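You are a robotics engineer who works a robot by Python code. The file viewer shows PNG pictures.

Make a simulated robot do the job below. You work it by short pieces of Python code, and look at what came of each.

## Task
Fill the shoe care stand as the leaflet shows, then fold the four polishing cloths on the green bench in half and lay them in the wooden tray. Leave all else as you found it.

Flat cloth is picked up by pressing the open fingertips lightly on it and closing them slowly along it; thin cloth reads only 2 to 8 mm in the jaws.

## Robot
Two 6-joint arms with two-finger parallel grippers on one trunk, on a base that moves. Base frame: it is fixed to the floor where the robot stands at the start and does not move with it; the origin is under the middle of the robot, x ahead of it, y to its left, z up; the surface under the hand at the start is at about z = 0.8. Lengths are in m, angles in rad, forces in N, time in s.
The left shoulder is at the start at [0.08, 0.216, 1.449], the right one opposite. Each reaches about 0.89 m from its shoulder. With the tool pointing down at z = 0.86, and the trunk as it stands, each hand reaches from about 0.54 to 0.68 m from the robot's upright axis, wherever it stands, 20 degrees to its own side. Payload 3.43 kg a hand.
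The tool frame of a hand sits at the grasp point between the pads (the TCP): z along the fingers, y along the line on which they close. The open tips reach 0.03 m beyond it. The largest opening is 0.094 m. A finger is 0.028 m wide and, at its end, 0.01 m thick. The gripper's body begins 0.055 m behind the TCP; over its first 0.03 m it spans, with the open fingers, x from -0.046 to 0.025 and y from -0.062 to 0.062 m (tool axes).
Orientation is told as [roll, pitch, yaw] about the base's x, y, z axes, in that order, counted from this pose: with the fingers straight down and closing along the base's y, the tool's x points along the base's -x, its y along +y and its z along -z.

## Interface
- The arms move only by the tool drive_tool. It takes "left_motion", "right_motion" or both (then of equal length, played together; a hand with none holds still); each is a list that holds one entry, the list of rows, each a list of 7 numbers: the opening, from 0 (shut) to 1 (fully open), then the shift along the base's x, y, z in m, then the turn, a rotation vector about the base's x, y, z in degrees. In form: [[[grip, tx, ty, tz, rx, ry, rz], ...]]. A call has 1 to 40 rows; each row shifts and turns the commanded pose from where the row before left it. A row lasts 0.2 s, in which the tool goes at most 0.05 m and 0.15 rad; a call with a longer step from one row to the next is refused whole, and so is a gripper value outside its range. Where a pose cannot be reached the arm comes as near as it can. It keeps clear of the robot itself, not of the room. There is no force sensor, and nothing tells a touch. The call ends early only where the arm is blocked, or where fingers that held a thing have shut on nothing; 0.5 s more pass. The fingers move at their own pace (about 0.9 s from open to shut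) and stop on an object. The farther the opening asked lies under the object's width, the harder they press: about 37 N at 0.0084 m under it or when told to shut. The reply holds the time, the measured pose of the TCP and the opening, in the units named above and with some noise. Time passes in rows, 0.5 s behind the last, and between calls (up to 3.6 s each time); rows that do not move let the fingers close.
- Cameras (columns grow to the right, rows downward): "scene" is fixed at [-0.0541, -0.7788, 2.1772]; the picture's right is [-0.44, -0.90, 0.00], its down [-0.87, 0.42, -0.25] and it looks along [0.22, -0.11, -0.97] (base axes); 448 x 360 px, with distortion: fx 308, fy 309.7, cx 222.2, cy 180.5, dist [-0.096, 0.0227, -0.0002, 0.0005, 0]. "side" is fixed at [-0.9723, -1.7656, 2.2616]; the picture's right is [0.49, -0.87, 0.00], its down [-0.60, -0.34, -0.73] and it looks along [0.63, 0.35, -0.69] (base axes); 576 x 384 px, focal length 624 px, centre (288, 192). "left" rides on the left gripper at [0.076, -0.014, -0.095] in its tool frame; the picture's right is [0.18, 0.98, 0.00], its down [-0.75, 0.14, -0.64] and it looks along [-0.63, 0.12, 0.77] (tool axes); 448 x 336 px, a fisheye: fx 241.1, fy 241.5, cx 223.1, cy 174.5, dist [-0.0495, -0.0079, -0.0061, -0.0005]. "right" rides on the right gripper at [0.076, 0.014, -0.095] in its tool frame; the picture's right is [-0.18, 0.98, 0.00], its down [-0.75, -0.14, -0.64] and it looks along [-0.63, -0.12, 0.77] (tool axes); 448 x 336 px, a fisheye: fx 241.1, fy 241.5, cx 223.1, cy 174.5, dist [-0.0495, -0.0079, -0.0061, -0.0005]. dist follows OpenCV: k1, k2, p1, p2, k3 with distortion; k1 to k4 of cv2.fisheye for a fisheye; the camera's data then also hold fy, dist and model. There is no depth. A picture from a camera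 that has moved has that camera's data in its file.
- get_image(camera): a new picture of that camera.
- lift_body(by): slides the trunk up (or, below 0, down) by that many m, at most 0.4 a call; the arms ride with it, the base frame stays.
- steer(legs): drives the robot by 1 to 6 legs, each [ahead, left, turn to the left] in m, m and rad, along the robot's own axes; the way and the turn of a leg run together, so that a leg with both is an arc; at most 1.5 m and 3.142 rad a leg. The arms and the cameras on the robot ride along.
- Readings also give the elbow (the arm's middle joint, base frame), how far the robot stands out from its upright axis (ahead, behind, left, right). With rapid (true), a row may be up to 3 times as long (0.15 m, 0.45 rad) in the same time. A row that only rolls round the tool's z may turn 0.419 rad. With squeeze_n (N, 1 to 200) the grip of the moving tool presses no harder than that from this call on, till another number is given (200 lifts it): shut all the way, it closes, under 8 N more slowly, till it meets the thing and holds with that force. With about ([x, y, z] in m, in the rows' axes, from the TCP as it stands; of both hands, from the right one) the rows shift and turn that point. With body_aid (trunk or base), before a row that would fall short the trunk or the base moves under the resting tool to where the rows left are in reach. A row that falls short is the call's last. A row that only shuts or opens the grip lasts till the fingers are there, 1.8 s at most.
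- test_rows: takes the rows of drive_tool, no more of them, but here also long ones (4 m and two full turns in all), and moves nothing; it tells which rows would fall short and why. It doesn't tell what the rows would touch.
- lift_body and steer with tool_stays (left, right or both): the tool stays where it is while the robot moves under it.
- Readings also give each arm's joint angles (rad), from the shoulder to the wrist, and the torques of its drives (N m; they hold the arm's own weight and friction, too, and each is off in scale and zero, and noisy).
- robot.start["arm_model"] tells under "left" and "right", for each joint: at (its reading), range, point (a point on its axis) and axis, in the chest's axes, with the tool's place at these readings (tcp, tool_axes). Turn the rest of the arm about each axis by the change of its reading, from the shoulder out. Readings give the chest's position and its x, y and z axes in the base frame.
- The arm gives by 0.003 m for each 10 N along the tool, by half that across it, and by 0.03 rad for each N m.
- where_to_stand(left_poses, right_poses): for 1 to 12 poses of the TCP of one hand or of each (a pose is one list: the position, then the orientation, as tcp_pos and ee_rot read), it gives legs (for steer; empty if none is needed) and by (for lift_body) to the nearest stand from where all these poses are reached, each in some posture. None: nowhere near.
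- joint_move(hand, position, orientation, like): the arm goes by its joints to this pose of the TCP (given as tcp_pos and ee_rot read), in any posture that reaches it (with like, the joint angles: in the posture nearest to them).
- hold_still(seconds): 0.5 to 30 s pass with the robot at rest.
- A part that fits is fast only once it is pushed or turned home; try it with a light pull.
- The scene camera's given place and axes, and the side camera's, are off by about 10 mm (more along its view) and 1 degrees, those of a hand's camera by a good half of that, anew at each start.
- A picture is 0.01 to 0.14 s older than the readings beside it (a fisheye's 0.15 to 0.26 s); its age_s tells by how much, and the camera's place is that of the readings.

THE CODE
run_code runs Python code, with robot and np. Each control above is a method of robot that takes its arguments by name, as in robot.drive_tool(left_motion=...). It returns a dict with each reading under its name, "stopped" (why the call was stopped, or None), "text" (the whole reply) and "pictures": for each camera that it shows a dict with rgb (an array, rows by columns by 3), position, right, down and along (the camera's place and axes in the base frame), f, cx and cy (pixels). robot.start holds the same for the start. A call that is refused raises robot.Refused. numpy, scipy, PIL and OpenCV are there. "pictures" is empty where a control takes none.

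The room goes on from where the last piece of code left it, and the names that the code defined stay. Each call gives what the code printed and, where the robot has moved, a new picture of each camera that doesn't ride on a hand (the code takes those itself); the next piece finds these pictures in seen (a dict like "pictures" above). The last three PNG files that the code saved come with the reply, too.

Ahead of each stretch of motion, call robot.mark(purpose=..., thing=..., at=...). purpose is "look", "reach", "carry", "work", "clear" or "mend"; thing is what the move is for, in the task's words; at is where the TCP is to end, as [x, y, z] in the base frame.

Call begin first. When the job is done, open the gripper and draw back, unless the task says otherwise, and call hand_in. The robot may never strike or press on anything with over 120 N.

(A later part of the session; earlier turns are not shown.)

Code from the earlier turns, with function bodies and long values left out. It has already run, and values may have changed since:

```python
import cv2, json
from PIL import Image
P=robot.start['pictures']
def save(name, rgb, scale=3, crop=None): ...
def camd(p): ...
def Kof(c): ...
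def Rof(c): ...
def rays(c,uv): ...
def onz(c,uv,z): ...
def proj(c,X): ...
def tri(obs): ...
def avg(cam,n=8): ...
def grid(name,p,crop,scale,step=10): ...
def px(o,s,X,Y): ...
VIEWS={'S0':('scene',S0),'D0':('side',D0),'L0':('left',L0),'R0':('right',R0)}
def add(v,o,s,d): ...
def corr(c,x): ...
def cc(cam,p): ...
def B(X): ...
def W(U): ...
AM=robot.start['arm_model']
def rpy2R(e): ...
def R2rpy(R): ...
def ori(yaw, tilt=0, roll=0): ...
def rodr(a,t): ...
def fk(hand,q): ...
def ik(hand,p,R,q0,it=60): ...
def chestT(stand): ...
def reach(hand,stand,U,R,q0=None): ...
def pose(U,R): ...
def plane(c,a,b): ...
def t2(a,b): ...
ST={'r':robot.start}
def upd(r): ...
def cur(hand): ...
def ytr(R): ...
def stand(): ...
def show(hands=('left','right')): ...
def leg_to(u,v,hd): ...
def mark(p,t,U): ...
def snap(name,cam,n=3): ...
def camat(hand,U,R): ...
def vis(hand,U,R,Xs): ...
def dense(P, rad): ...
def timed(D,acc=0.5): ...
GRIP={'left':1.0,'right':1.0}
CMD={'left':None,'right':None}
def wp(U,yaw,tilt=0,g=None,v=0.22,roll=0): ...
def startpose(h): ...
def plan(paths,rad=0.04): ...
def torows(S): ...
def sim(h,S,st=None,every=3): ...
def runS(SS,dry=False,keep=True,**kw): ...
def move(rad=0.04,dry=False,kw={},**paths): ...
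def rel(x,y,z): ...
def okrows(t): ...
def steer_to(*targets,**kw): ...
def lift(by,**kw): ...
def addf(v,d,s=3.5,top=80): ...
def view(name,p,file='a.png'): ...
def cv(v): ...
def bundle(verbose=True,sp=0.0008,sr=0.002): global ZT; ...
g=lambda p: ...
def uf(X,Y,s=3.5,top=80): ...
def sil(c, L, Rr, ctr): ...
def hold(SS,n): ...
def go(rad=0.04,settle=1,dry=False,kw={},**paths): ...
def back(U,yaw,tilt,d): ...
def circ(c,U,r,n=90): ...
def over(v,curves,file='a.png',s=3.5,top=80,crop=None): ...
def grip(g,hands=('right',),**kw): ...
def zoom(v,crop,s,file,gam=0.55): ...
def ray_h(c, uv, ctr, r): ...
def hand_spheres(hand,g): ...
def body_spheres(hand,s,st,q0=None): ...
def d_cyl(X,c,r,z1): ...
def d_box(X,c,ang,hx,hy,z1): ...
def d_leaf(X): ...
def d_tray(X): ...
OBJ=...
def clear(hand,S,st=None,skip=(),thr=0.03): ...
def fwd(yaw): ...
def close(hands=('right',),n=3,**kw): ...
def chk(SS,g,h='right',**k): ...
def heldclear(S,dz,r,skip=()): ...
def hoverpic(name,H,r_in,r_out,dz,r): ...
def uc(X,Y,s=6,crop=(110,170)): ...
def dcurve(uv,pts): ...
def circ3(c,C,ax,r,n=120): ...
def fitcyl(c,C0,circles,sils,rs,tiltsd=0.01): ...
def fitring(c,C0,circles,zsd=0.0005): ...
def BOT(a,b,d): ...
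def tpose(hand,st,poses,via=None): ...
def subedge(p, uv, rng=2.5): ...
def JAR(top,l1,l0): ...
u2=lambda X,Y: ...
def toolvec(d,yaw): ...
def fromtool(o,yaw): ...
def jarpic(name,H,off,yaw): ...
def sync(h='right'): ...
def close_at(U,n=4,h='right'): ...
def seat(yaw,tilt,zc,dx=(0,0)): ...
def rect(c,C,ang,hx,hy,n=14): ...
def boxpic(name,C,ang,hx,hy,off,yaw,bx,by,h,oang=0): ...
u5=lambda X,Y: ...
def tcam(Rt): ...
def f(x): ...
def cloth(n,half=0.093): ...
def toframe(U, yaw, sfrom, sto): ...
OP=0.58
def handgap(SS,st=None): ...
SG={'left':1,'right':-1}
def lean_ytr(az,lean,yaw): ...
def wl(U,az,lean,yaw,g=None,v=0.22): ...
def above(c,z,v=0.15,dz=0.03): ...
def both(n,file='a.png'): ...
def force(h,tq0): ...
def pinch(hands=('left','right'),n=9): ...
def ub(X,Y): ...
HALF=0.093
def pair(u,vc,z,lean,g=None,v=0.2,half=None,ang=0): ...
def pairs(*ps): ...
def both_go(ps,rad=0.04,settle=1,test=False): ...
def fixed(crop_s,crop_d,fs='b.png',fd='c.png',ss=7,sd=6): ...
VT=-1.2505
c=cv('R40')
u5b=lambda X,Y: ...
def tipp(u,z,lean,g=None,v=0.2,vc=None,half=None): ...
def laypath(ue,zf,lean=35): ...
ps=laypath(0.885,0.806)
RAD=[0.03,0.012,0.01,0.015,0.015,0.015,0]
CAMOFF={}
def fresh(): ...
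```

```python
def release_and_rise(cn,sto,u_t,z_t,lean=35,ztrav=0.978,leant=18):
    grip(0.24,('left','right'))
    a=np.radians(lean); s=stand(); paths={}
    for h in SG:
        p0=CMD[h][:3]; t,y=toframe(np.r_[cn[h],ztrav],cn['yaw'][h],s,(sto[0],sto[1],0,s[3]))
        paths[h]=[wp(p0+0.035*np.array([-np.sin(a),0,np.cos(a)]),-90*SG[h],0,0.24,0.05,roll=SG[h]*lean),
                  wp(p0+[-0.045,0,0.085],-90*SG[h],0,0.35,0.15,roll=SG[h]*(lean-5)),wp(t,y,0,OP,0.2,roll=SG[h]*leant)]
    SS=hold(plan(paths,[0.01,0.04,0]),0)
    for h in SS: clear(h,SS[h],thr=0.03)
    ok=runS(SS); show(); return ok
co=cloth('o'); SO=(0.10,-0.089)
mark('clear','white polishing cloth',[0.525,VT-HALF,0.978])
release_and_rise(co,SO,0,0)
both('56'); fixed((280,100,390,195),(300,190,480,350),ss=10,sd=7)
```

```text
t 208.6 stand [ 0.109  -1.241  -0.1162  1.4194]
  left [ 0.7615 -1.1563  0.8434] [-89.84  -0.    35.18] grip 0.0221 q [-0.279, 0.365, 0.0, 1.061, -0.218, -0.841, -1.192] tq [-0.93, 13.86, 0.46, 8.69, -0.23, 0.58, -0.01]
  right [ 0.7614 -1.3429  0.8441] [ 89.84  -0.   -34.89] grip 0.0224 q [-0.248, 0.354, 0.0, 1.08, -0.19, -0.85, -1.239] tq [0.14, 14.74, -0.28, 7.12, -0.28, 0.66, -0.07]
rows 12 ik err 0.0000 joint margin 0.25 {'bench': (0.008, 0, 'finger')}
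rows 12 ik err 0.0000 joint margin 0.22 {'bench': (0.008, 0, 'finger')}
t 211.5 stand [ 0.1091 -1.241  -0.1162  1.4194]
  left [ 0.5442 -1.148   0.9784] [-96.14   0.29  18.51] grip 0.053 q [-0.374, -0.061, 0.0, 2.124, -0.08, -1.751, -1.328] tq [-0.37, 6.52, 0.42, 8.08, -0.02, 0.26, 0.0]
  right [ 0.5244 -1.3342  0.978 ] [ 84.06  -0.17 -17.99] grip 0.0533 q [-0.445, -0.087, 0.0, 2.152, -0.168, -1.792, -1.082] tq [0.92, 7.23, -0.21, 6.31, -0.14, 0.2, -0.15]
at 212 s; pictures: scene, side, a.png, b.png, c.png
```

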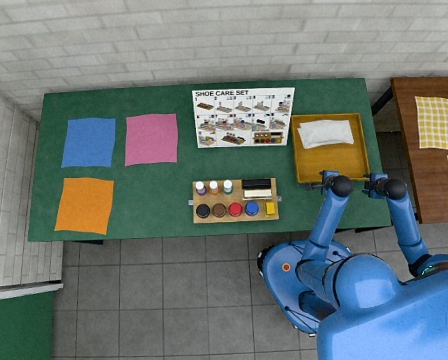

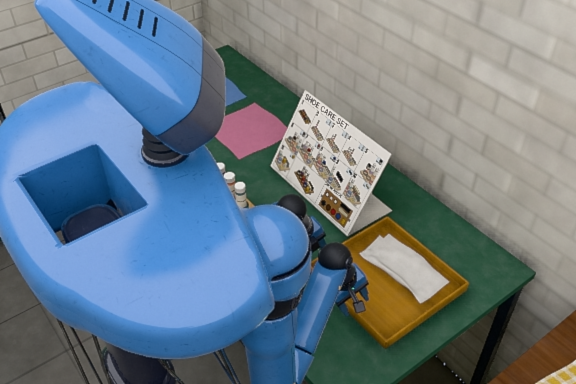

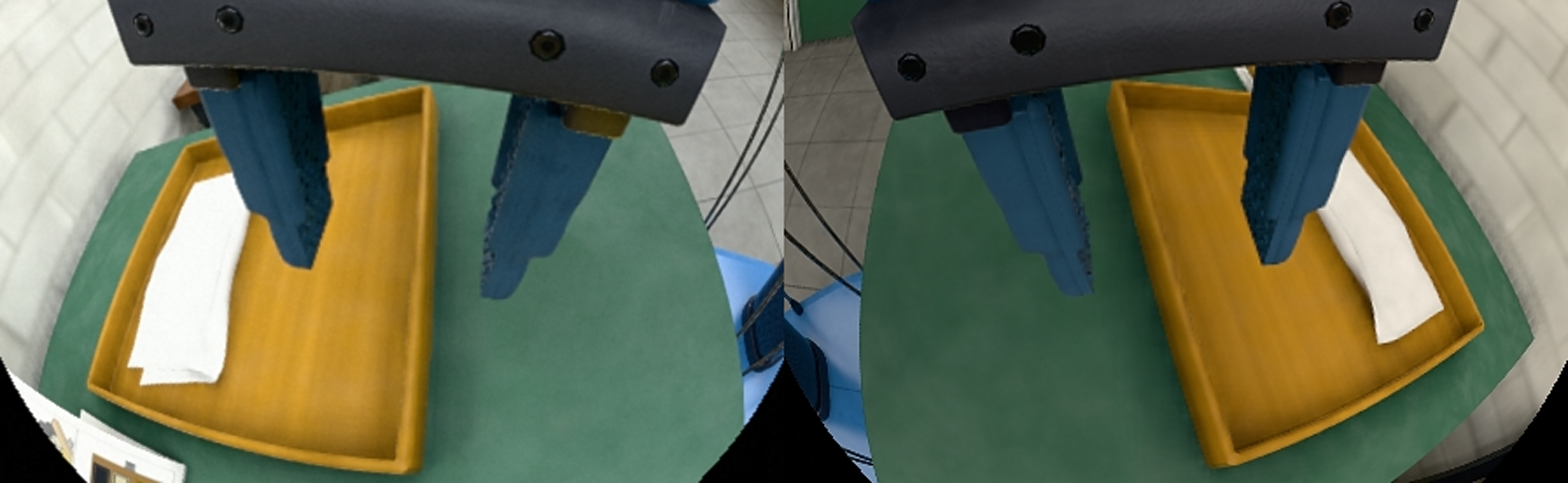

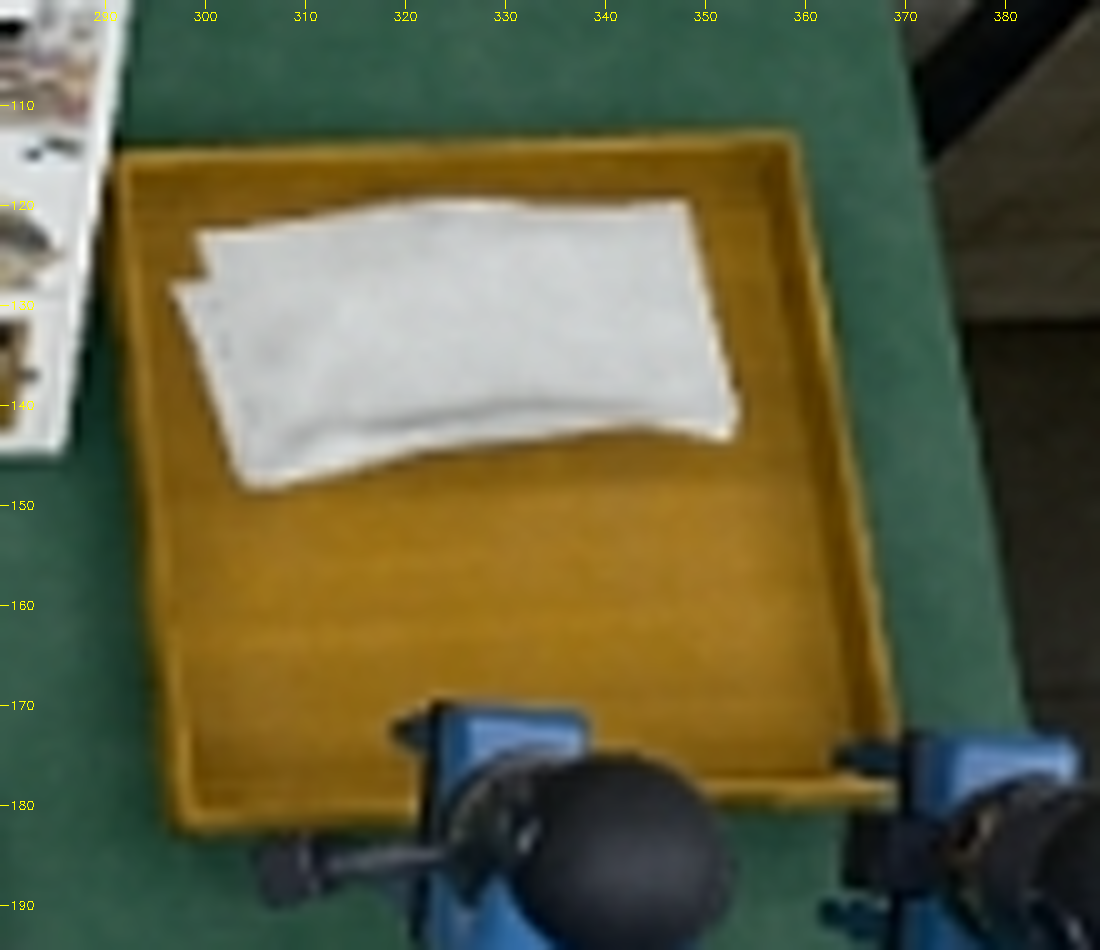

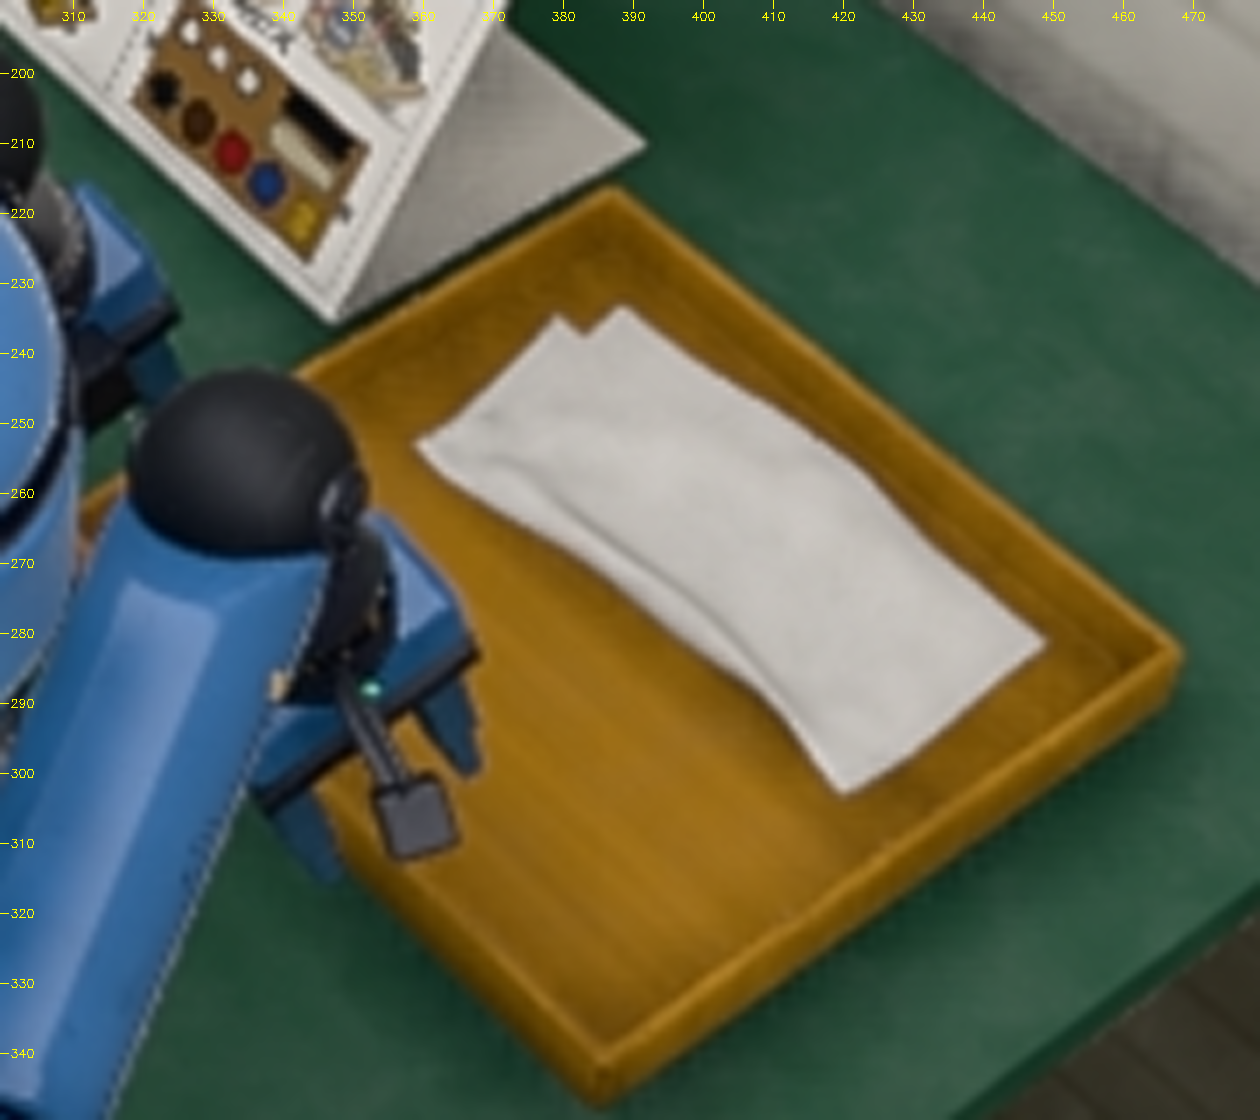

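```python
cS=cv('S0');cD=cv('D0')
for n,a,b in [('top L',(195,231),(624,304)),('low L',(170,283),(559,314)),('top R',(688,200),(1048,641)),('fold R',(733,441),(845,795)),('fold L',(245,489),(414,443))]:
    print(n,t2(px((280,100),10,*a),px((300,190),7,*b)))
Image.fromarray(cv2.resize(np.hstack([VIEWS['L56'][1]['rgb'][::-1,::-1][140:300,50:170],VIEWS['R56'][1]['rgb'][::-1,::-1][130:290,290:410]]),None,fx=6,fy=6,interpolation=cv2.INTER_CUBIC)).save('a.png')
```

```text
top L (array([ 0.8789, -1.1246,  0.8088]), [np.float64(0.0002), np.float64(0.0002)])
low L (array([ 0.8531, -1.1098,  0.8067]), [np.float64(0.0001), np.float64(0.0001)])
top R (array([ 0.8857, -1.3719,  0.8088]), [np.float64(0.0), np.float64(0.0)])
fold R (array([ 0.7607, -1.3751,  0.8079]), [np.float64(0.0004), np.float64(0.0004)])
fold L (array([ 0.7442, -1.1319,  0.8148]), [np.float64(0.0004), np.float64(0.0004)])
at 212 s; pictures: a.png
```

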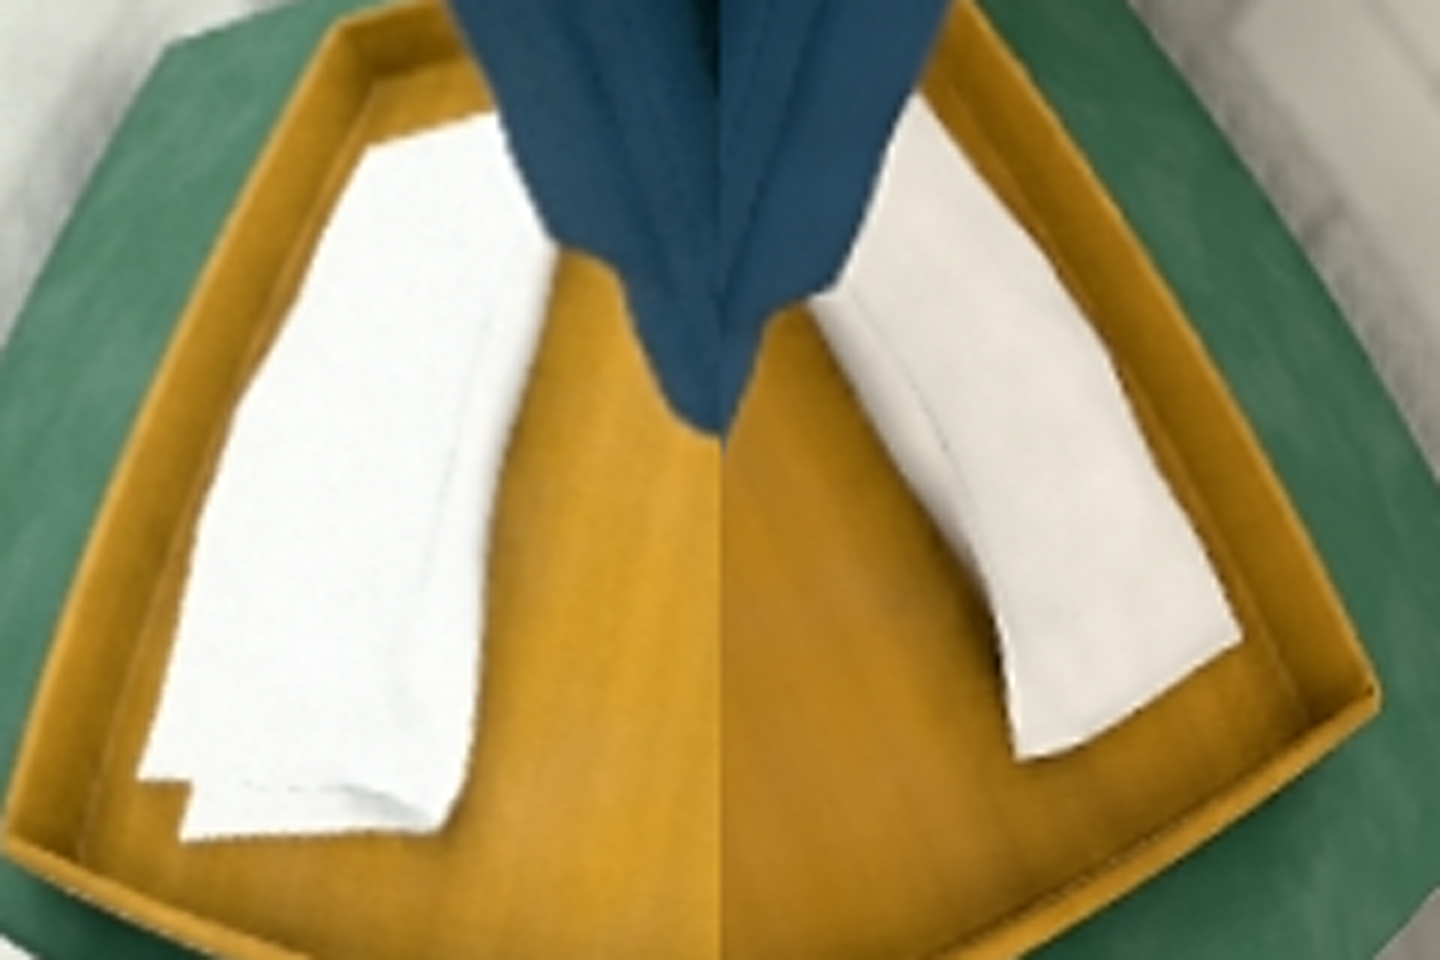

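```python
OP=0.54
def shifted(c,d):
    c=dict(c); e=fwd(c['yaw']['right']-90)[:2]
    for k in ('left','right','C'): c[k]=c[k]+d*e
    return c
co=shifted(cloth('o'),0.004)
mark('reach','orange polishing cloth',np.r_[co['right'],0.83])
steer_to((SO[0],SO[1],0)); show(); fresh()
go(**above(co,0.838),rad=0.02,settle=0)
TQ0={h:np.array(ST['r'][h+'_joint torques']) for h in SG}
both('57')
```

```text
t 218.1 stand [ 0.1017 -0.0958 -0.1622  1.4194]
  left [ 0.5374 -0.0037  0.9783] [-96.14   0.4   18.39] grip 0.053 q [-0.374, -0.059, 0.0, 2.124, -0.08, -1.751, -1.328] tq [-0.69, 6.25, 0.75, 8.48, -0.09, 0.33, -0.02]
  right [ 0.5174 -0.19    0.9781] [ 83.94  -0.29 -17.99] grip 0.0533 q [-0.445, -0.087, 0.0, 2.152, -0.168, -1.792, -1.084] tq [0.53, 6.75, -0.26, 6.6, -0.25, 0.28, -0.11]
left moved since reading [-0.0002 -0.0009 -0.0002]
right moved since reading [ 0.     -0.0001  0.0002]
t 219.7 stand [ 0.1021 -0.0981 -0.1599  1.4194]
  left [0.5388 0.0028 0.8378] [-96.14  -0.     0.11] grip 0.0499 q [-0.309, 0.049, 0.0, 1.588, 0.0, -1.634, -1.367] tq [-0.69, 7.62, 0.53, 8.64, -0.02, -0.04, -0.02]
  right [ 0.5191 -0.1835  0.8375] [83.94  0.11 -0.  ] grip 0.0502 q [-0.372, 0.016, 0.0, 1.625, 0.0, -1.639, -1.098] tq [0.34, 8.43, -0.29, 6.63, -0.08, 0.05, -0.1]
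at 220 s; pictures: scene, side, a.png
```

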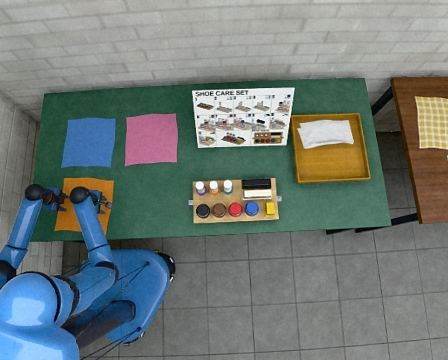

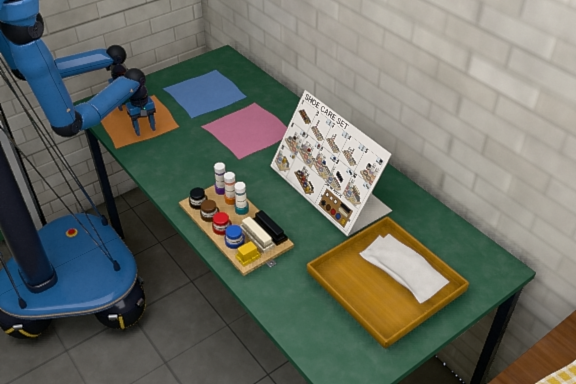

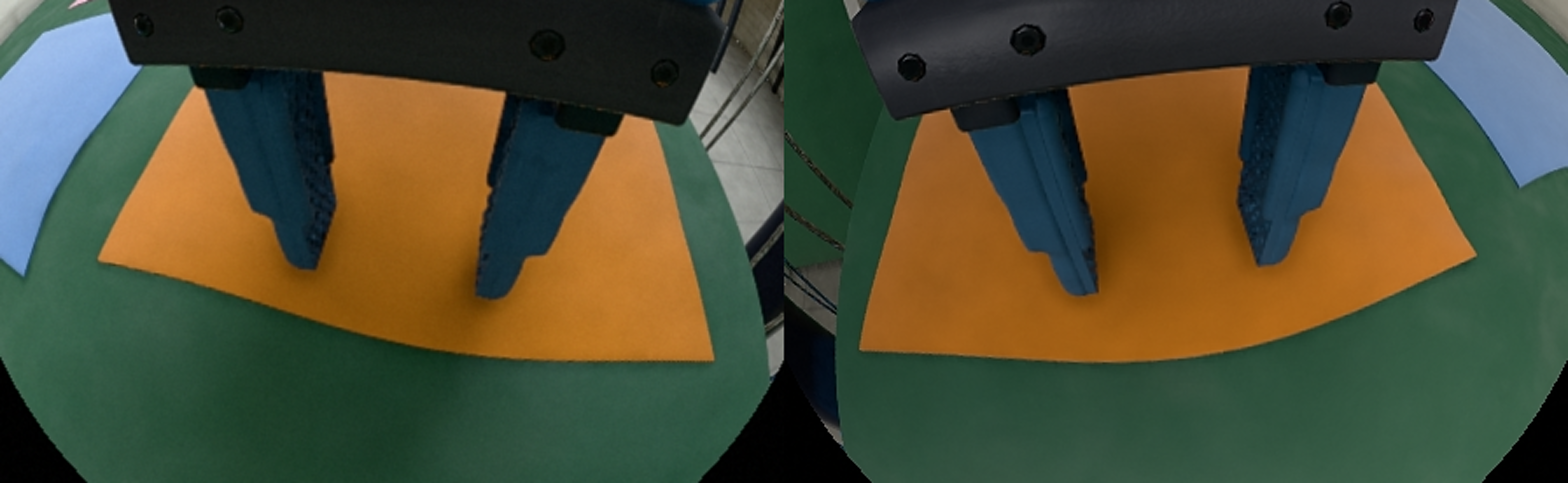

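```python
def press_pinch(c,z=0.8288):
    for h in SG: sync(h)
    SS=plan({h:[wp(np.r_[c[h],z],c['yaw'][h],0,GRIP[h],0.025)] for h in SG})
    g0=GRIP['left']; gs=[g0,g0]+list(np.linspace(g0,0.13,10)[1:])+[0.065,0,0,0,0,0]
    for h in SS:
        ex=np.repeat(SS[h][-1:],len(gs),0); ex[:,6]=gs; ex[:,2]+=np.array([0,0]+[(-0.0002 if i%2==0 else 0) for i in range(len(gs)-2)])
        SS[h]=np.vstack([SS[h],ex])
    ok=runS(SS); show(); print({h:round(force(h,TQ0[h]),1) for h in SG}); return ok
mark('work','orange polishing cloth',np.r_[co['right'],0.83])
press_pinch(co); both('58')
Image.fromarray(cv2.resize(np.hstack([VIEWS[v][1]['rgb'][::-1,::-1][150:290,160:290] for v in ['L58','R58']]),None,fx=6,fy=6,interpolation=cv2.INTER_CUBIC)).save('b.png')
```

```text
t 224.8 stand [ 0.1008 -0.0981 -0.1599  1.4195]
  left [0.5384 0.0024 0.8317] [-96.02  -0.     0.29] grip 0.0023 q [-0.309, 0.049, 0.0, 1.566, 0.0, -1.611, -1.365] tq [-0.98, 6.29, 0.56, 6.28, 0.07, -0.16, 0.01]
  right [ 0.5192 -0.1812  0.8316] [83.94 -0.11 -0.17] grip 0.0023 q [-0.377, 0.021, 0.0, 1.599, -0.002, -1.618, -1.091] tq [0.33, 7.71, -0.29, 5.23, 0.01, 0.25, -0.14]
{'left': 5.2, 'right': 3.0}
at 225 s; pictures: scene, side, a.png, b.png
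```

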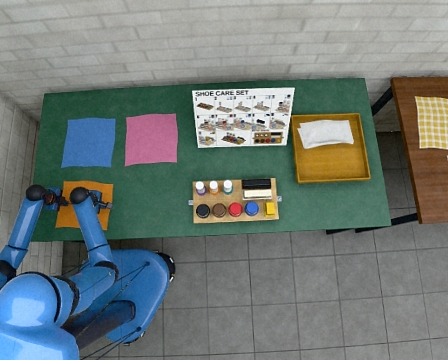

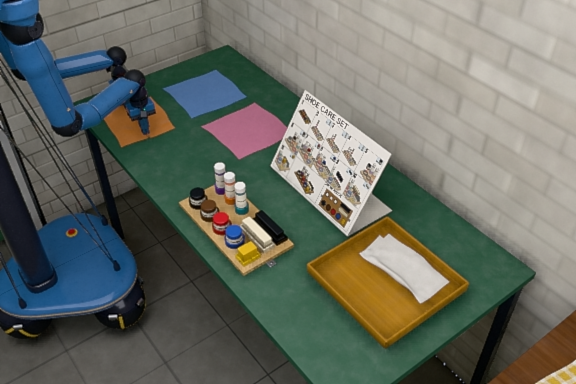

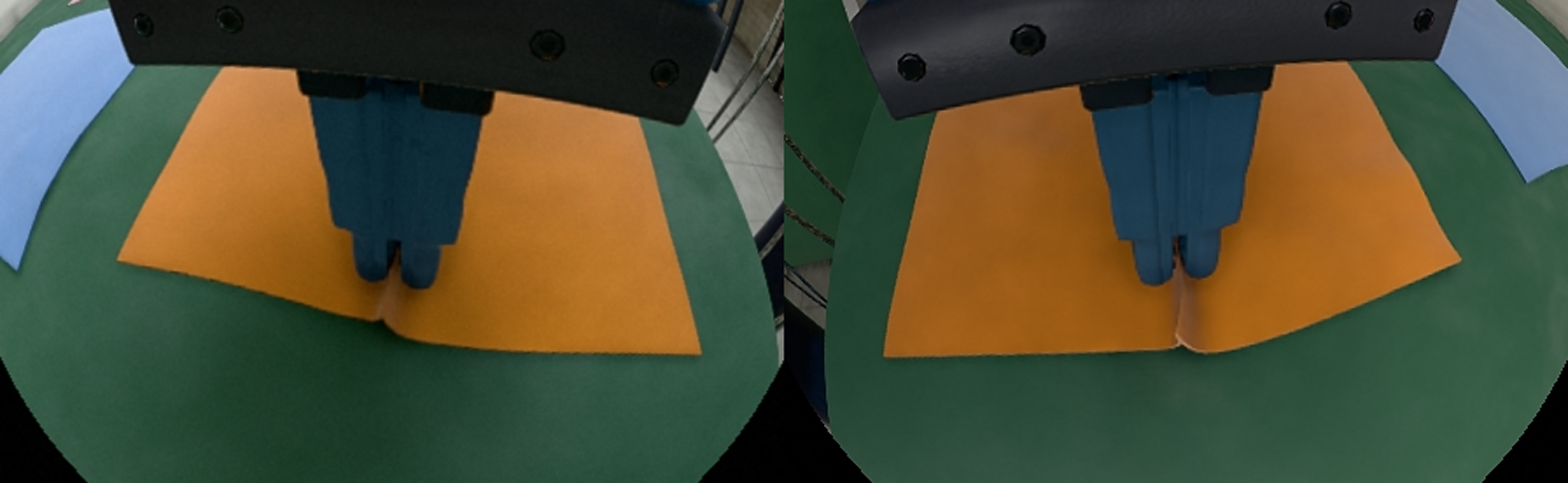

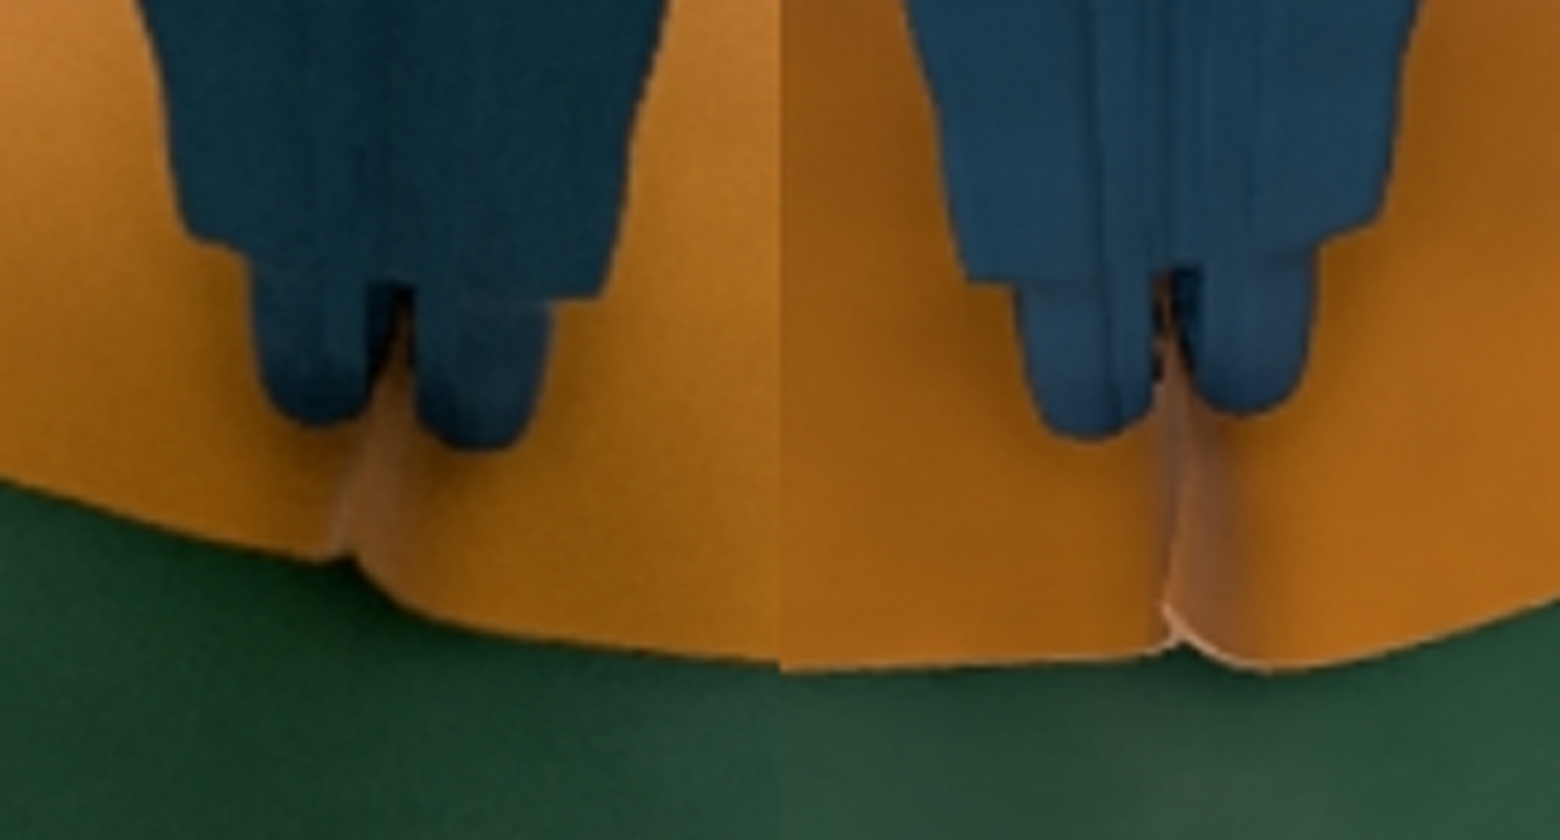

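```python
def halves(n,Lp,Rp,c):
    e=fwd(c['yaw']['right']-90)
    for v,pts,h in [('L'+n,Lp,'left'),('R'+n,Rp,'right')]:
        X=B(onz(cv(v),[ub(*p) for p in pts],0.801)); d=X-cur(h)[0]
        print(v,'along',(d@e).round(4),'across',(d@fwd(c['yaw']['right'])).round(4))
halves('57',[(98,260),(715,361)],[(1477,256),(860,350)],co)
halves('58',[(117,260),(702,354)],[(1462,260),(884,357)],co)
```

```text
L57 along [ 0.1217 -0.129 ] across [0.0318 0.0347]
R57 along [ 0.1234 -0.1287] across [-0.0338 -0.0317]
L58 along [ 0.1047 -0.116 ] across [0.0303 0.0327]
R58 along [ 0.1079 -0.1096] across [-0.0325 -0.0334]
at 225 s; pictures: none, as the robot has not moved
```

```python
def lift_cloth(c,name,u=0.67):
    a0=c['yaw']['right']-90; vc=c.get('vc',stand()[1])
    ps=[pair(*c['C'],0.85,0,v=0.04,ang=a0),pair(*c['C'],0.95,8,v=0.09,ang=a0*0.5),pair(u,vc,0.988,25,v=0.14)]
    mark('work',name,[u,vc-HALF,0.988])
    return both_go(ps,[0.005,0.04,0],settle=1)
ok=lift_cloth(co,'orange polishing cloth'); both('59')
held=lambda: all(0.0012<ST['r'][h+'_grip_width']<0.01 for h in SG)
if ok and held():
    mark('carry','orange polishing cloth',[0.67,VT-HALF,0.988])
    steer_to((0.11,VT-0.005,0)); show(); both('60','b.png'); fresh()
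```

```text
t 228.2 stand [ 0.1017 -0.0979 -0.1599  1.4194]
  left [ 0.6696 -0.0052  0.9884] [-90.12  -0.    25.21] grip 0.0023 q [-0.295, 0.218, 0.0, 1.787, -0.124, -1.581, -1.304] tq [-0.78, 10.64, 0.55, 9.05, -0.19, 0.47, 0.02]
  right [ 0.6703 -0.1908  0.988 ] [ 89.84  -0.23 -24.98] grip 0.0023 q [-0.302, 0.227, 0.0, 1.777, -0.127, -1.585, -1.3] tq [0.42, 12.43, -0.22, 7.22, -0.37, 0.51, -0.09]
t 234.9 stand [ 0.1142 -1.271   0.4202  1.4194]
  left [ 0.6811 -1.1718  0.9886] [-89.55  -0.11  25.21] grip 0.0023 q [-0.295, 0.22, 0.0, 1.787, -0.124, -1.583, -1.304] tq [-0.62, 10.99, 0.64, 8.44, -0.29, 0.45, -0.04]
  right [ 0.6834 -1.3572  0.9876] [ 90.47  -0.11 -24.92] grip 0.0023 q [-0.302, 0.225, 0.0, 1.777, -0.127, -1.585, -1.3] tq [0.52, 12.88, -0.18, 6.98, -0.2, 0.51, -0.13]
left moved since reading [-0.0002  0.0006 -0.0002]
right moved since reading [-0.0001  0.0012  0.0002]
at 236 s; pictures: scene, side, a.png, b.png
```

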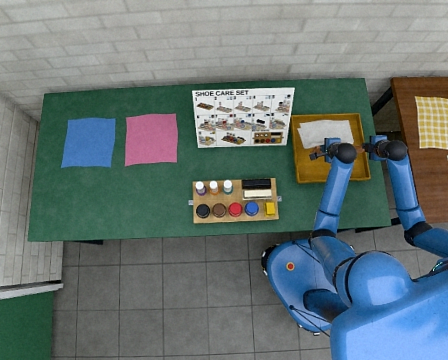

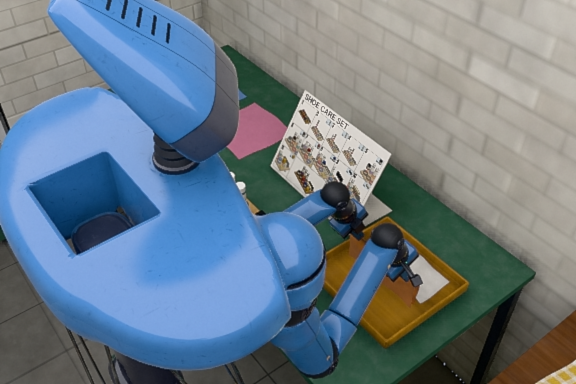

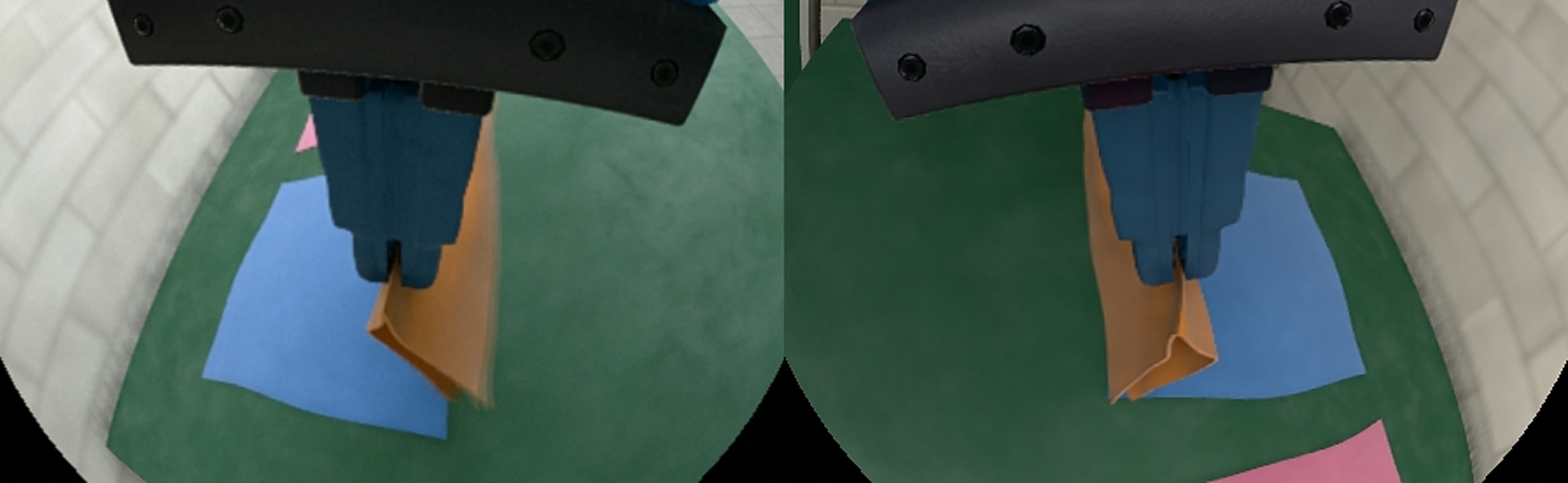

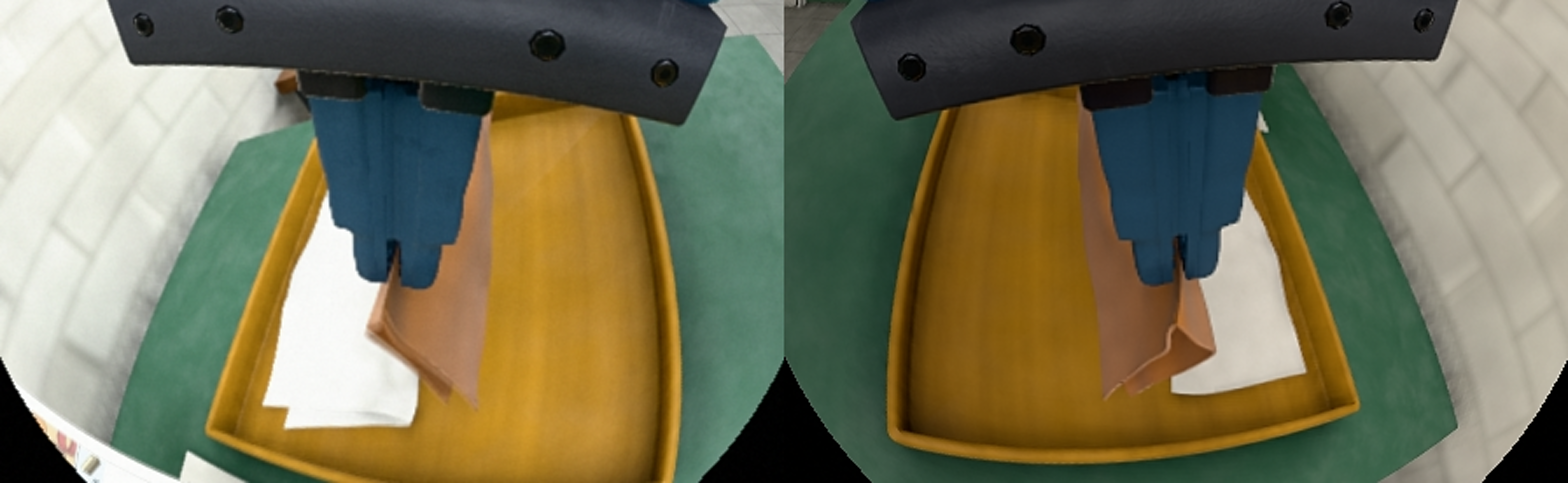

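```python
def laypath(us,ue,zf,lean=33):
    k=(us-ue)/0.107
    return [tipp(us-0.02,0.96,lean,v=0.16),tipp(us+0.012,zf+0.135,lean,v=0.08),tipp(us,zf+0.114,lean,v=0.05),tipp(us-0.023*k,zf+0.096,lean,v=0.06),tipp(us-0.053*k,zf+0.067,lean,v=0.07),tipp(us-0.081*k,zf+0.034,lean,v=0.07),tipp(ue,zf+0.012,lean,v=0.05)]
ps=laypath(0.765,0.638,0.806,30)
both_go(ps,RAD,test=True)
mark('carry','orange polishing cloth',[0.623,VT-HALF,0.844])
both_go(ps,RAD,settle=1)
both('61'); fixed((280,100,390,195),None,ss=10,sd=7)
```

```text
rows 21 ik err 0.0000 joint margin 0.42 {'tray': (0.018, 20, 'finger'), 'bench': (0.014, 20, 'finger')}
rows 21 ik err 0.0000 joint margin 0.42 {'tray': (0.018, 20, 'finger'), 'bench': (0.014, 20, 'finger')}
gap between arms 0.084
every row is in reach
t 240.0 stand [ 0.1139 -1.2681  0.4202  1.4194]
  left [ 0.6225 -1.1564  0.8437] [-90.01   0.29  30.19] grip 0.0023 q [-0.314, -0.031, 0.0, 1.609, -0.169, -1.075, -1.222] tq [-0.34, 7.35, 0.65, 8.88, -0.24, 0.41, -0.05]
  right [ 0.6234 -1.3422  0.8446] [ 89.96  -0.23 -29.97] grip 0.0023 q [-0.403, 0.0, 0.0, 1.578, -0.23, -1.101, -1.107] tq [1.19, 8.58, -0.21, 7.36, -0.35, 0.38, -0.15]
at 240 s; pictures: scene, side, a.png, b.png
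```

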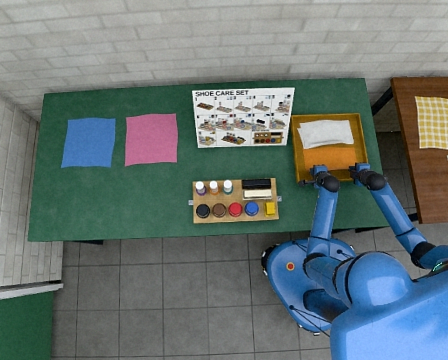

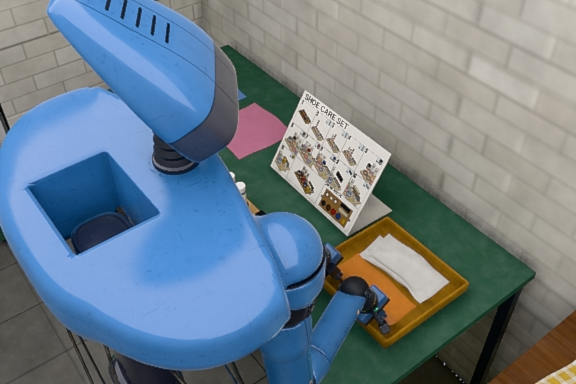

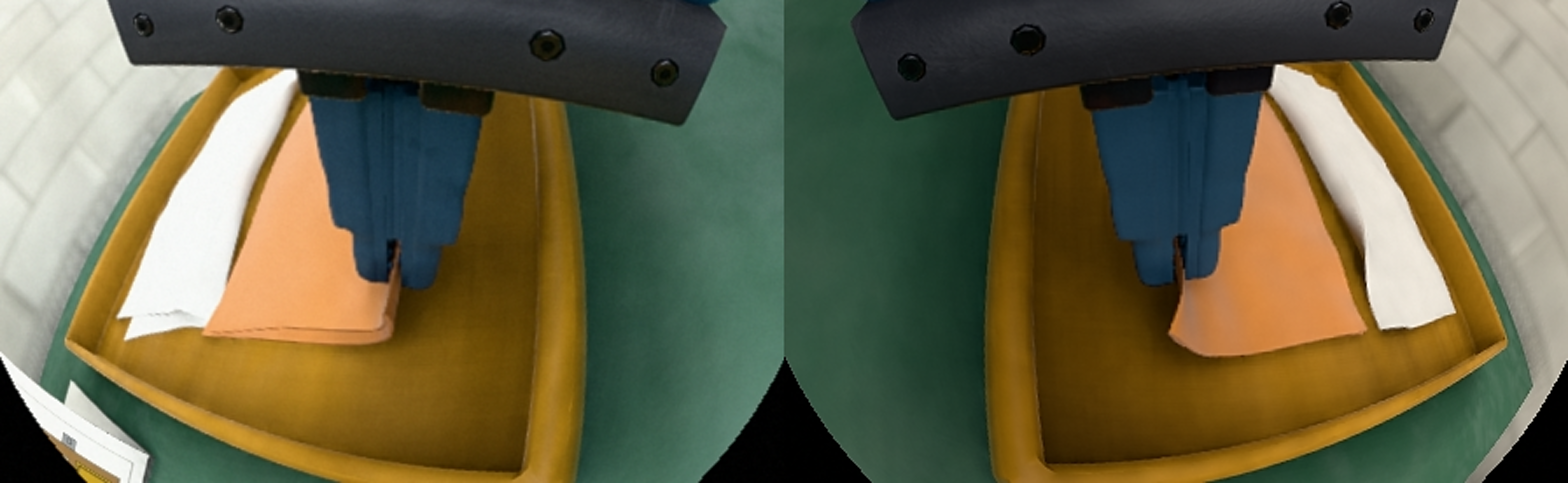

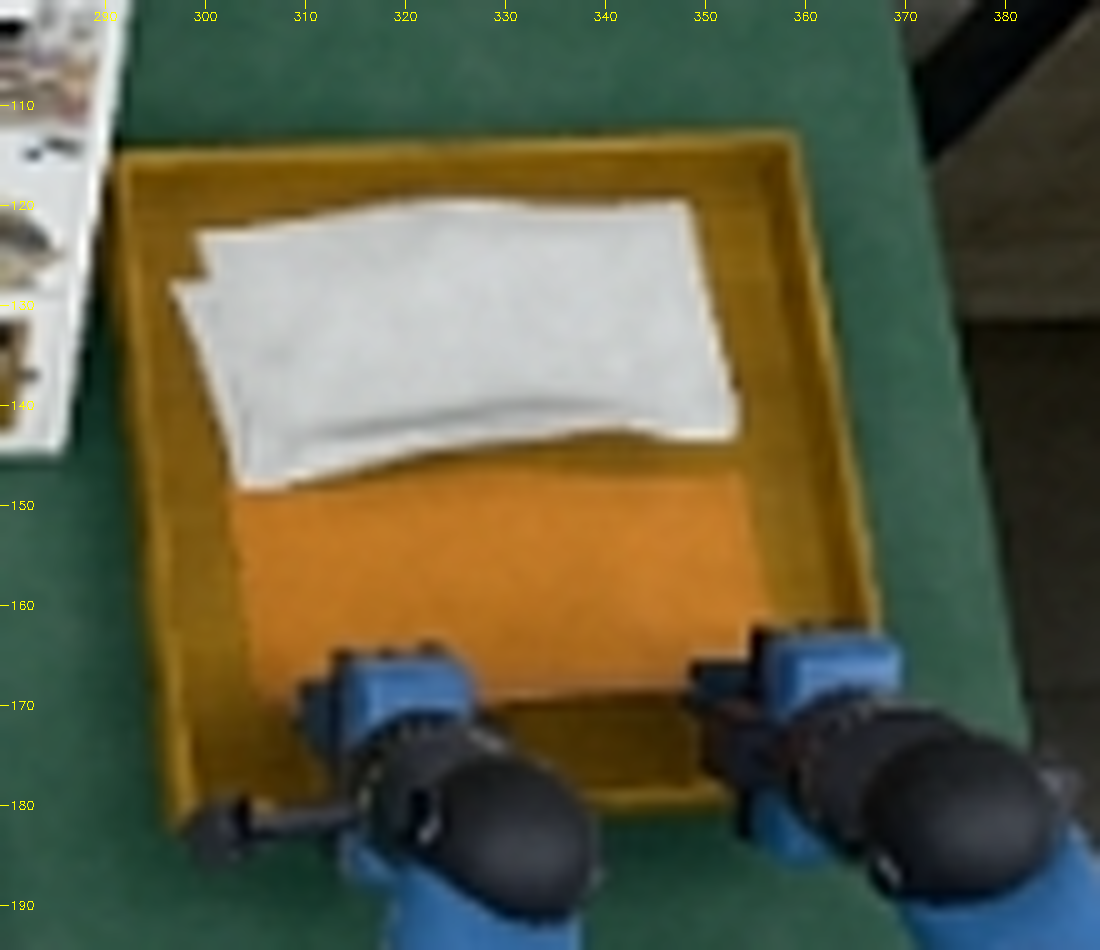

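```python
import inspect
show()
```

```text
t 240.0 stand [ 0.1139 -1.2681  0.4202  1.4194]
  left [ 0.6225 -1.1564  0.8437] [-90.01   0.29  30.19] grip 0.0023 q [-0.314, -0.031, 0.0, 1.609, -0.169, -1.075, -1.222] tq [-0.34, 7.35, 0.65, 8.88, -0.24, 0.41, -0.05]
  right [ 0.6234 -1.3422  0.8446] [ 89.96  -0.23 -29.97] grip 0.0023 q [-0.403, 0.0, 0.0, 1.578, -0.23, -1.101, -1.107] tq [1.19, 8.58, -0.21, 7.36, -0.35, 0.38, -0.15]
at 240 s; pictures: none, as the robot has not moved
```

```python
rg=np.array(AM['left']['range'])
def ev(st,ps):
    out=[]
    for p in ps:
        o=[]
        for h in SG:
            s=np.array(p[h][:6]); q,e,pts=reach(h,st,s[:3],ori(*s[3:6]))
            m=np.minimum(q-np.array(AM[h]['range'])[:,0],np.array(AM[h]['range'])[:,1]-q); m[2]=9
            o.append('%s e%.3f m%.2f(j%d) el%.2f'%(h[0],e,m.min(),m.argmin(),q[3]))
        out.append(' '.join(o))
    return out
cp=shifted(cloth('p'),0.004); cb=shifted(cloth('bl'),0.004)
def pin(c,z): return {h:wp(np.r_[c[h],z],c['yaw'][h],0) for h in SG}
for cz in [1.4194,1.39,1.37,1.35,1.33]:
    print('chest',cz)
    print('  pink pinch',ev((0.195,-0.40,0,cz),[pin(cp,0.8288)]))
    print('  blue pinch',ev((0.195,-0.17,0,cz),[pin(cb,0.8288)]))
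    print('  lane',ev((0.195,-0.40,0,cz),[pair(0.755,-0.40,0.988,25),pair(0.69,-0.40,0.978,22)]))
    print('  tray far',ev((0.11,VT,0,cz),[laypath(0.905,0.778,0.812,35)[i] for i in (0,1,6)]))
    print('  tray near',ev((0.11,VT,0,cz),[laypath(0.765,0.638,0.812,30)[i] for i in (0,1,6)]))
```

```text
chest 1.4194
  pink pinch ['l e0.014 m0.28(j3) el0.32 r e0.020 m0.15(j3) el0.19']
  blue pinch ['l e0.002 m0.14(j3) el0.18 r e0.028 m0.00(j3) el0.03']
  lane ['l e0.000 m0.42(j5) el1.81 r e0.000 m0.42(j5) el1.81', 'l e0.000 m0.34(j5) el1.97 r e0.000 m0.34(j5) el1.97']
  tray far ['l e0.000 m0.94(j5) el1.00 r e0.000 m0.94(j5) el1.00', 'l e0.000 m0.63(j3) el0.67 r e0.000 m0.63(j3) el0.67', 'l e0.000 m1.06(j3) el1.10 r e0.000 m1.06(j3) el1.10']
  tray near ['l e0.000 m0.58(j5) el1.63 r e0.000 m0.58(j5) el1.63', 'l e0.000 m0.66(j5) el1.47 r e0.000 m0.66(j5) el1.47', 'l e0.000 m0.90(j5) el1.60 r e0.000 m0.90(j5) el1.60']
chest 1.39
  pink pinch ['l e0.000 m0.49(j3) el0.53 r e0.000 m0.40(j3) el0.43']
  blue pinch ['l e0.000 m0.58(j3) el0.61 r e0.014 m0.12(j3) el0.15']
  lane ['l e0.000 m0.33(j5) el1.87 r e0.000 m0.33(j5) el1.87', 'l e0.000 m0.25(j5) el2.03 r e0.000 m0.25(j5) el2.03']
  tray far ['l e0.000 m0.85(j5) el1.08 r e0.000 m0.85(j5) el1.08', 'l e0.000 m0.77(j3) el0.80 r e0.000 m0.77(j3) el0.80', 'l e0.000 m1.04(j5) el1.22 r e0.000 m1.04(j5) el1.22']
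  tray near ['l e0.000 m0.50(j5) el1.69 r e0.000 m0.50(j5) el1.69', 'l e0.000 m0.58(j5) el1.54 r e0.000 m0.58(j5) el1.54', 'l e0.000 m0.81(j5) el1.70 r e0.000 m0.81(j5) el1.70']
chest 1.37
  pink pinch ['l e0.000 m0.60(j5) el0.68 r e0.000 m0.59(j3) el0.63']
  blue pinch ['l e0.000 m0.57(j5) el0.75 r e0.000 m0.25(j3) el0.28']
  lane ['l e0.000 m0.27(j5) el1.90 r e0.000 m0.27(j5) el1.90', 'l e0.000 m0.19(j5) el2.07 r e0.000 m0.19(j5) el2.07']
  tray far ['l e0.000 m0.79(j5) el1.13 r e0.000 m0.79(j5) el1.14', 'l e0.000 m0.84(j3) el0.88 r e0.000 m0.84(j3) el0.88', 'l e0.000 m0.98(j5) el1.29 r e0.000 m0.98(j5) el1.29']
  tray near ['l e0.000 m0.44(j5) el1.73 r e0.000 m0.44(j5) el1.73', 'l e0.000 m0.52(j5) el1.58 r e0.000 m0.52(j5) el1.58', 'l e0.000 m0.75(j5) el1.76 r e0.000 m0.75(j5) el1.76']
chest 1.35
  pink pinch ['l e0.000 m0.52(j5) el0.80 r e0.000 m0.54(j5) el0.75']
  blue pinch ['l e0.000 m0.49(j5) el0.85 r e0.000 m0.53(j3) el0.56']
  lane ['l e0.000 m0.21(j5) el1.93 r e0.000 m0.21(j5) el1.93', 'l e0.000 m0.12(j5) el2.10 r e0.000 m0.12(j5) el2.10']
  tray far ['l e0.000 m0.74(j5) el1.18 r e0.000 m0.74(j5) el1.18', 'l e0.000 m0.87(j5) el0.93 r e0.000 m0.87(j5) el0.94', 'l e0.000 m0.91(j5) el1.36 r e0.000 m0.91(j5) el1.36']
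  tray near ['l e0.000 m0.38(j5) el1.76 r e0.000 m0.38(j5) el1.76', 'l e0.000 m0.47(j5) el1.61 r e0.000 m0.47(j5) el1.61', 'l e0.000 m0.69(j5) el1.82 r e0.000 m0.69(j5) el1.82']
chest 1.33
  pink pinch ['l e0.000 m0.44(j5) el0.89 r e0.000 m0.46(j5) el0.85']
  blue pinch ['l e0.000 m0.42(j5) el0.93 r e0.000 m0.53(j5) el0.69']
  lane ['l e0.000 m0.15(j5) el1.96 r e0.000 m0.15(j5) el1.96', 'l e0.000 m0.06(j5) el2.13 r e0.000 m0.06(j5) el2.13']
  tray far ['l e0.000 m0.68(j5) el1.22 r e0.000 m0.68(j5) el1.22', 'l e0.000 m0.81(j5) el0.99 r e0.000 m0.81(j5) el0.99', 'l e0.000 m0.85(j5) el1.42 r e0.000 m0.85(j5) el1.42']
  tray near ['l e0.000 m0.33(j5) el1.79 r e0.000 m0.33(j5) el1.79', 'l e0.000 m0.41(j5) el1.65 r e0.000 m0.41(j5) el1.65', 'l e0.000 m0.63(j5) el1.87 r e0.000 m0.63(j5) el1.87']
at 240 s; pictures: none, as the robot has not moved
```

```python
def travel_pose(c,sto,u,z,lean,g=None):
    s=stand(); out={}
    for h in SG:
        t,y=toframe(np.r_[c[h][0]-c['C'][0]+u,c[h][1],z],c['yaw'][h],s,(sto[0],sto[1],0,s[3]))
        out[h]=wp(t,y,0,OP if g is None else g,0.2,roll=SG[h]*lean)
    return out
def ride_clear(p,sto,n=16):
    s=stand()
    for h in SG:
        res={}
        for f in np.linspace(0,1,n):
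            st=(s[0]+f*(sto[0]-s[0]),s[1]+f*(sto[1]-s[1]),s[2]+f*(0-s[2]),s[3])
            U,y=toframe(p[h][:3],p[h][3],st,s)
            X,r,lab,q,e=body_spheres(h,np.r_[U,y,p[h][4],p[h][5],p[h][6]],st)
            D={'leaflet':d_leaf(X),'tray':d_tray(X)}
            for k,o in OBJ.items(): D[k]=d_cyl(X,*o[1:]) if o[0]=='c' else d_box(X,*o[1:])
            for k,d in D.items(): res[k]=min(res.get(k,9),round(float((d-r).min()),3))
        print(h,{k:v for k,v in res.items() if v<0.1})
def release_to(tp,lean,g0=0.2,test=False):
    a=np.radians(lean); paths={}
    if not test: grip(g0,('left','right'))
    for h in SG:
        p0=CMD[h][:3]
        paths[h]=[wp(p0+0.035*np.array([-np.sin(a),0,np.cos(a)]),-90*SG[h],0,g0,0.05,roll=SG[h]*lean),
                  wp(p0+[-0.028,0,0.085],-90*SG[h],0,0.3,0.15,roll=SG[h]*(lean-4)),tp[h]]
    SS=hold(plan(paths,[0.01,0.04,0]),0)
    for h in SS: clear(h,SS[h],thr=0.03)
    if test: handgap(SS); return
    ok=runS(SS); show(); return ok
cp=shifted(cloth('p'),0.004); STP=(0.195,-0.40,0)
tp=travel_pose(cp,STP,0.745,0.978,18); print(tp)
ride_clear(tp,STP); release_to(tp,30,test=True)
```

```text
{'left': [np.float64(0.660699879911675), np.float64(-1.1710212551113317), np.float64(0.978), np.float64(-88.00875731881358), 0, 18, 0.54, 0.2], 'right': [np.float64(0.6671627745480708), np.float64(-1.3569089389231401), np.float64(0.978), np.float64(91.99124268118642), 0, -18, 0.54, 0.2]}
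left {'leaflet': 0.092, 'pu': 0.094, 'or': 0.09, 'te': 0.084}
right {'leaflet': 0.071}
rows 9 ik err 0.0000 joint margin 0.31 {'tray': (0.014, 2, 'finger'), 'bench': (0.014, 0, 'finger')}
rows 9 ik err 0.0000 joint margin 0.32 {'tray': (0.014, 2, 'finger'), 'bench': (0.014, 0, 'finger')}
gap between arms 0.086
at 240 s; pictures: none, as the robot has not moved
```

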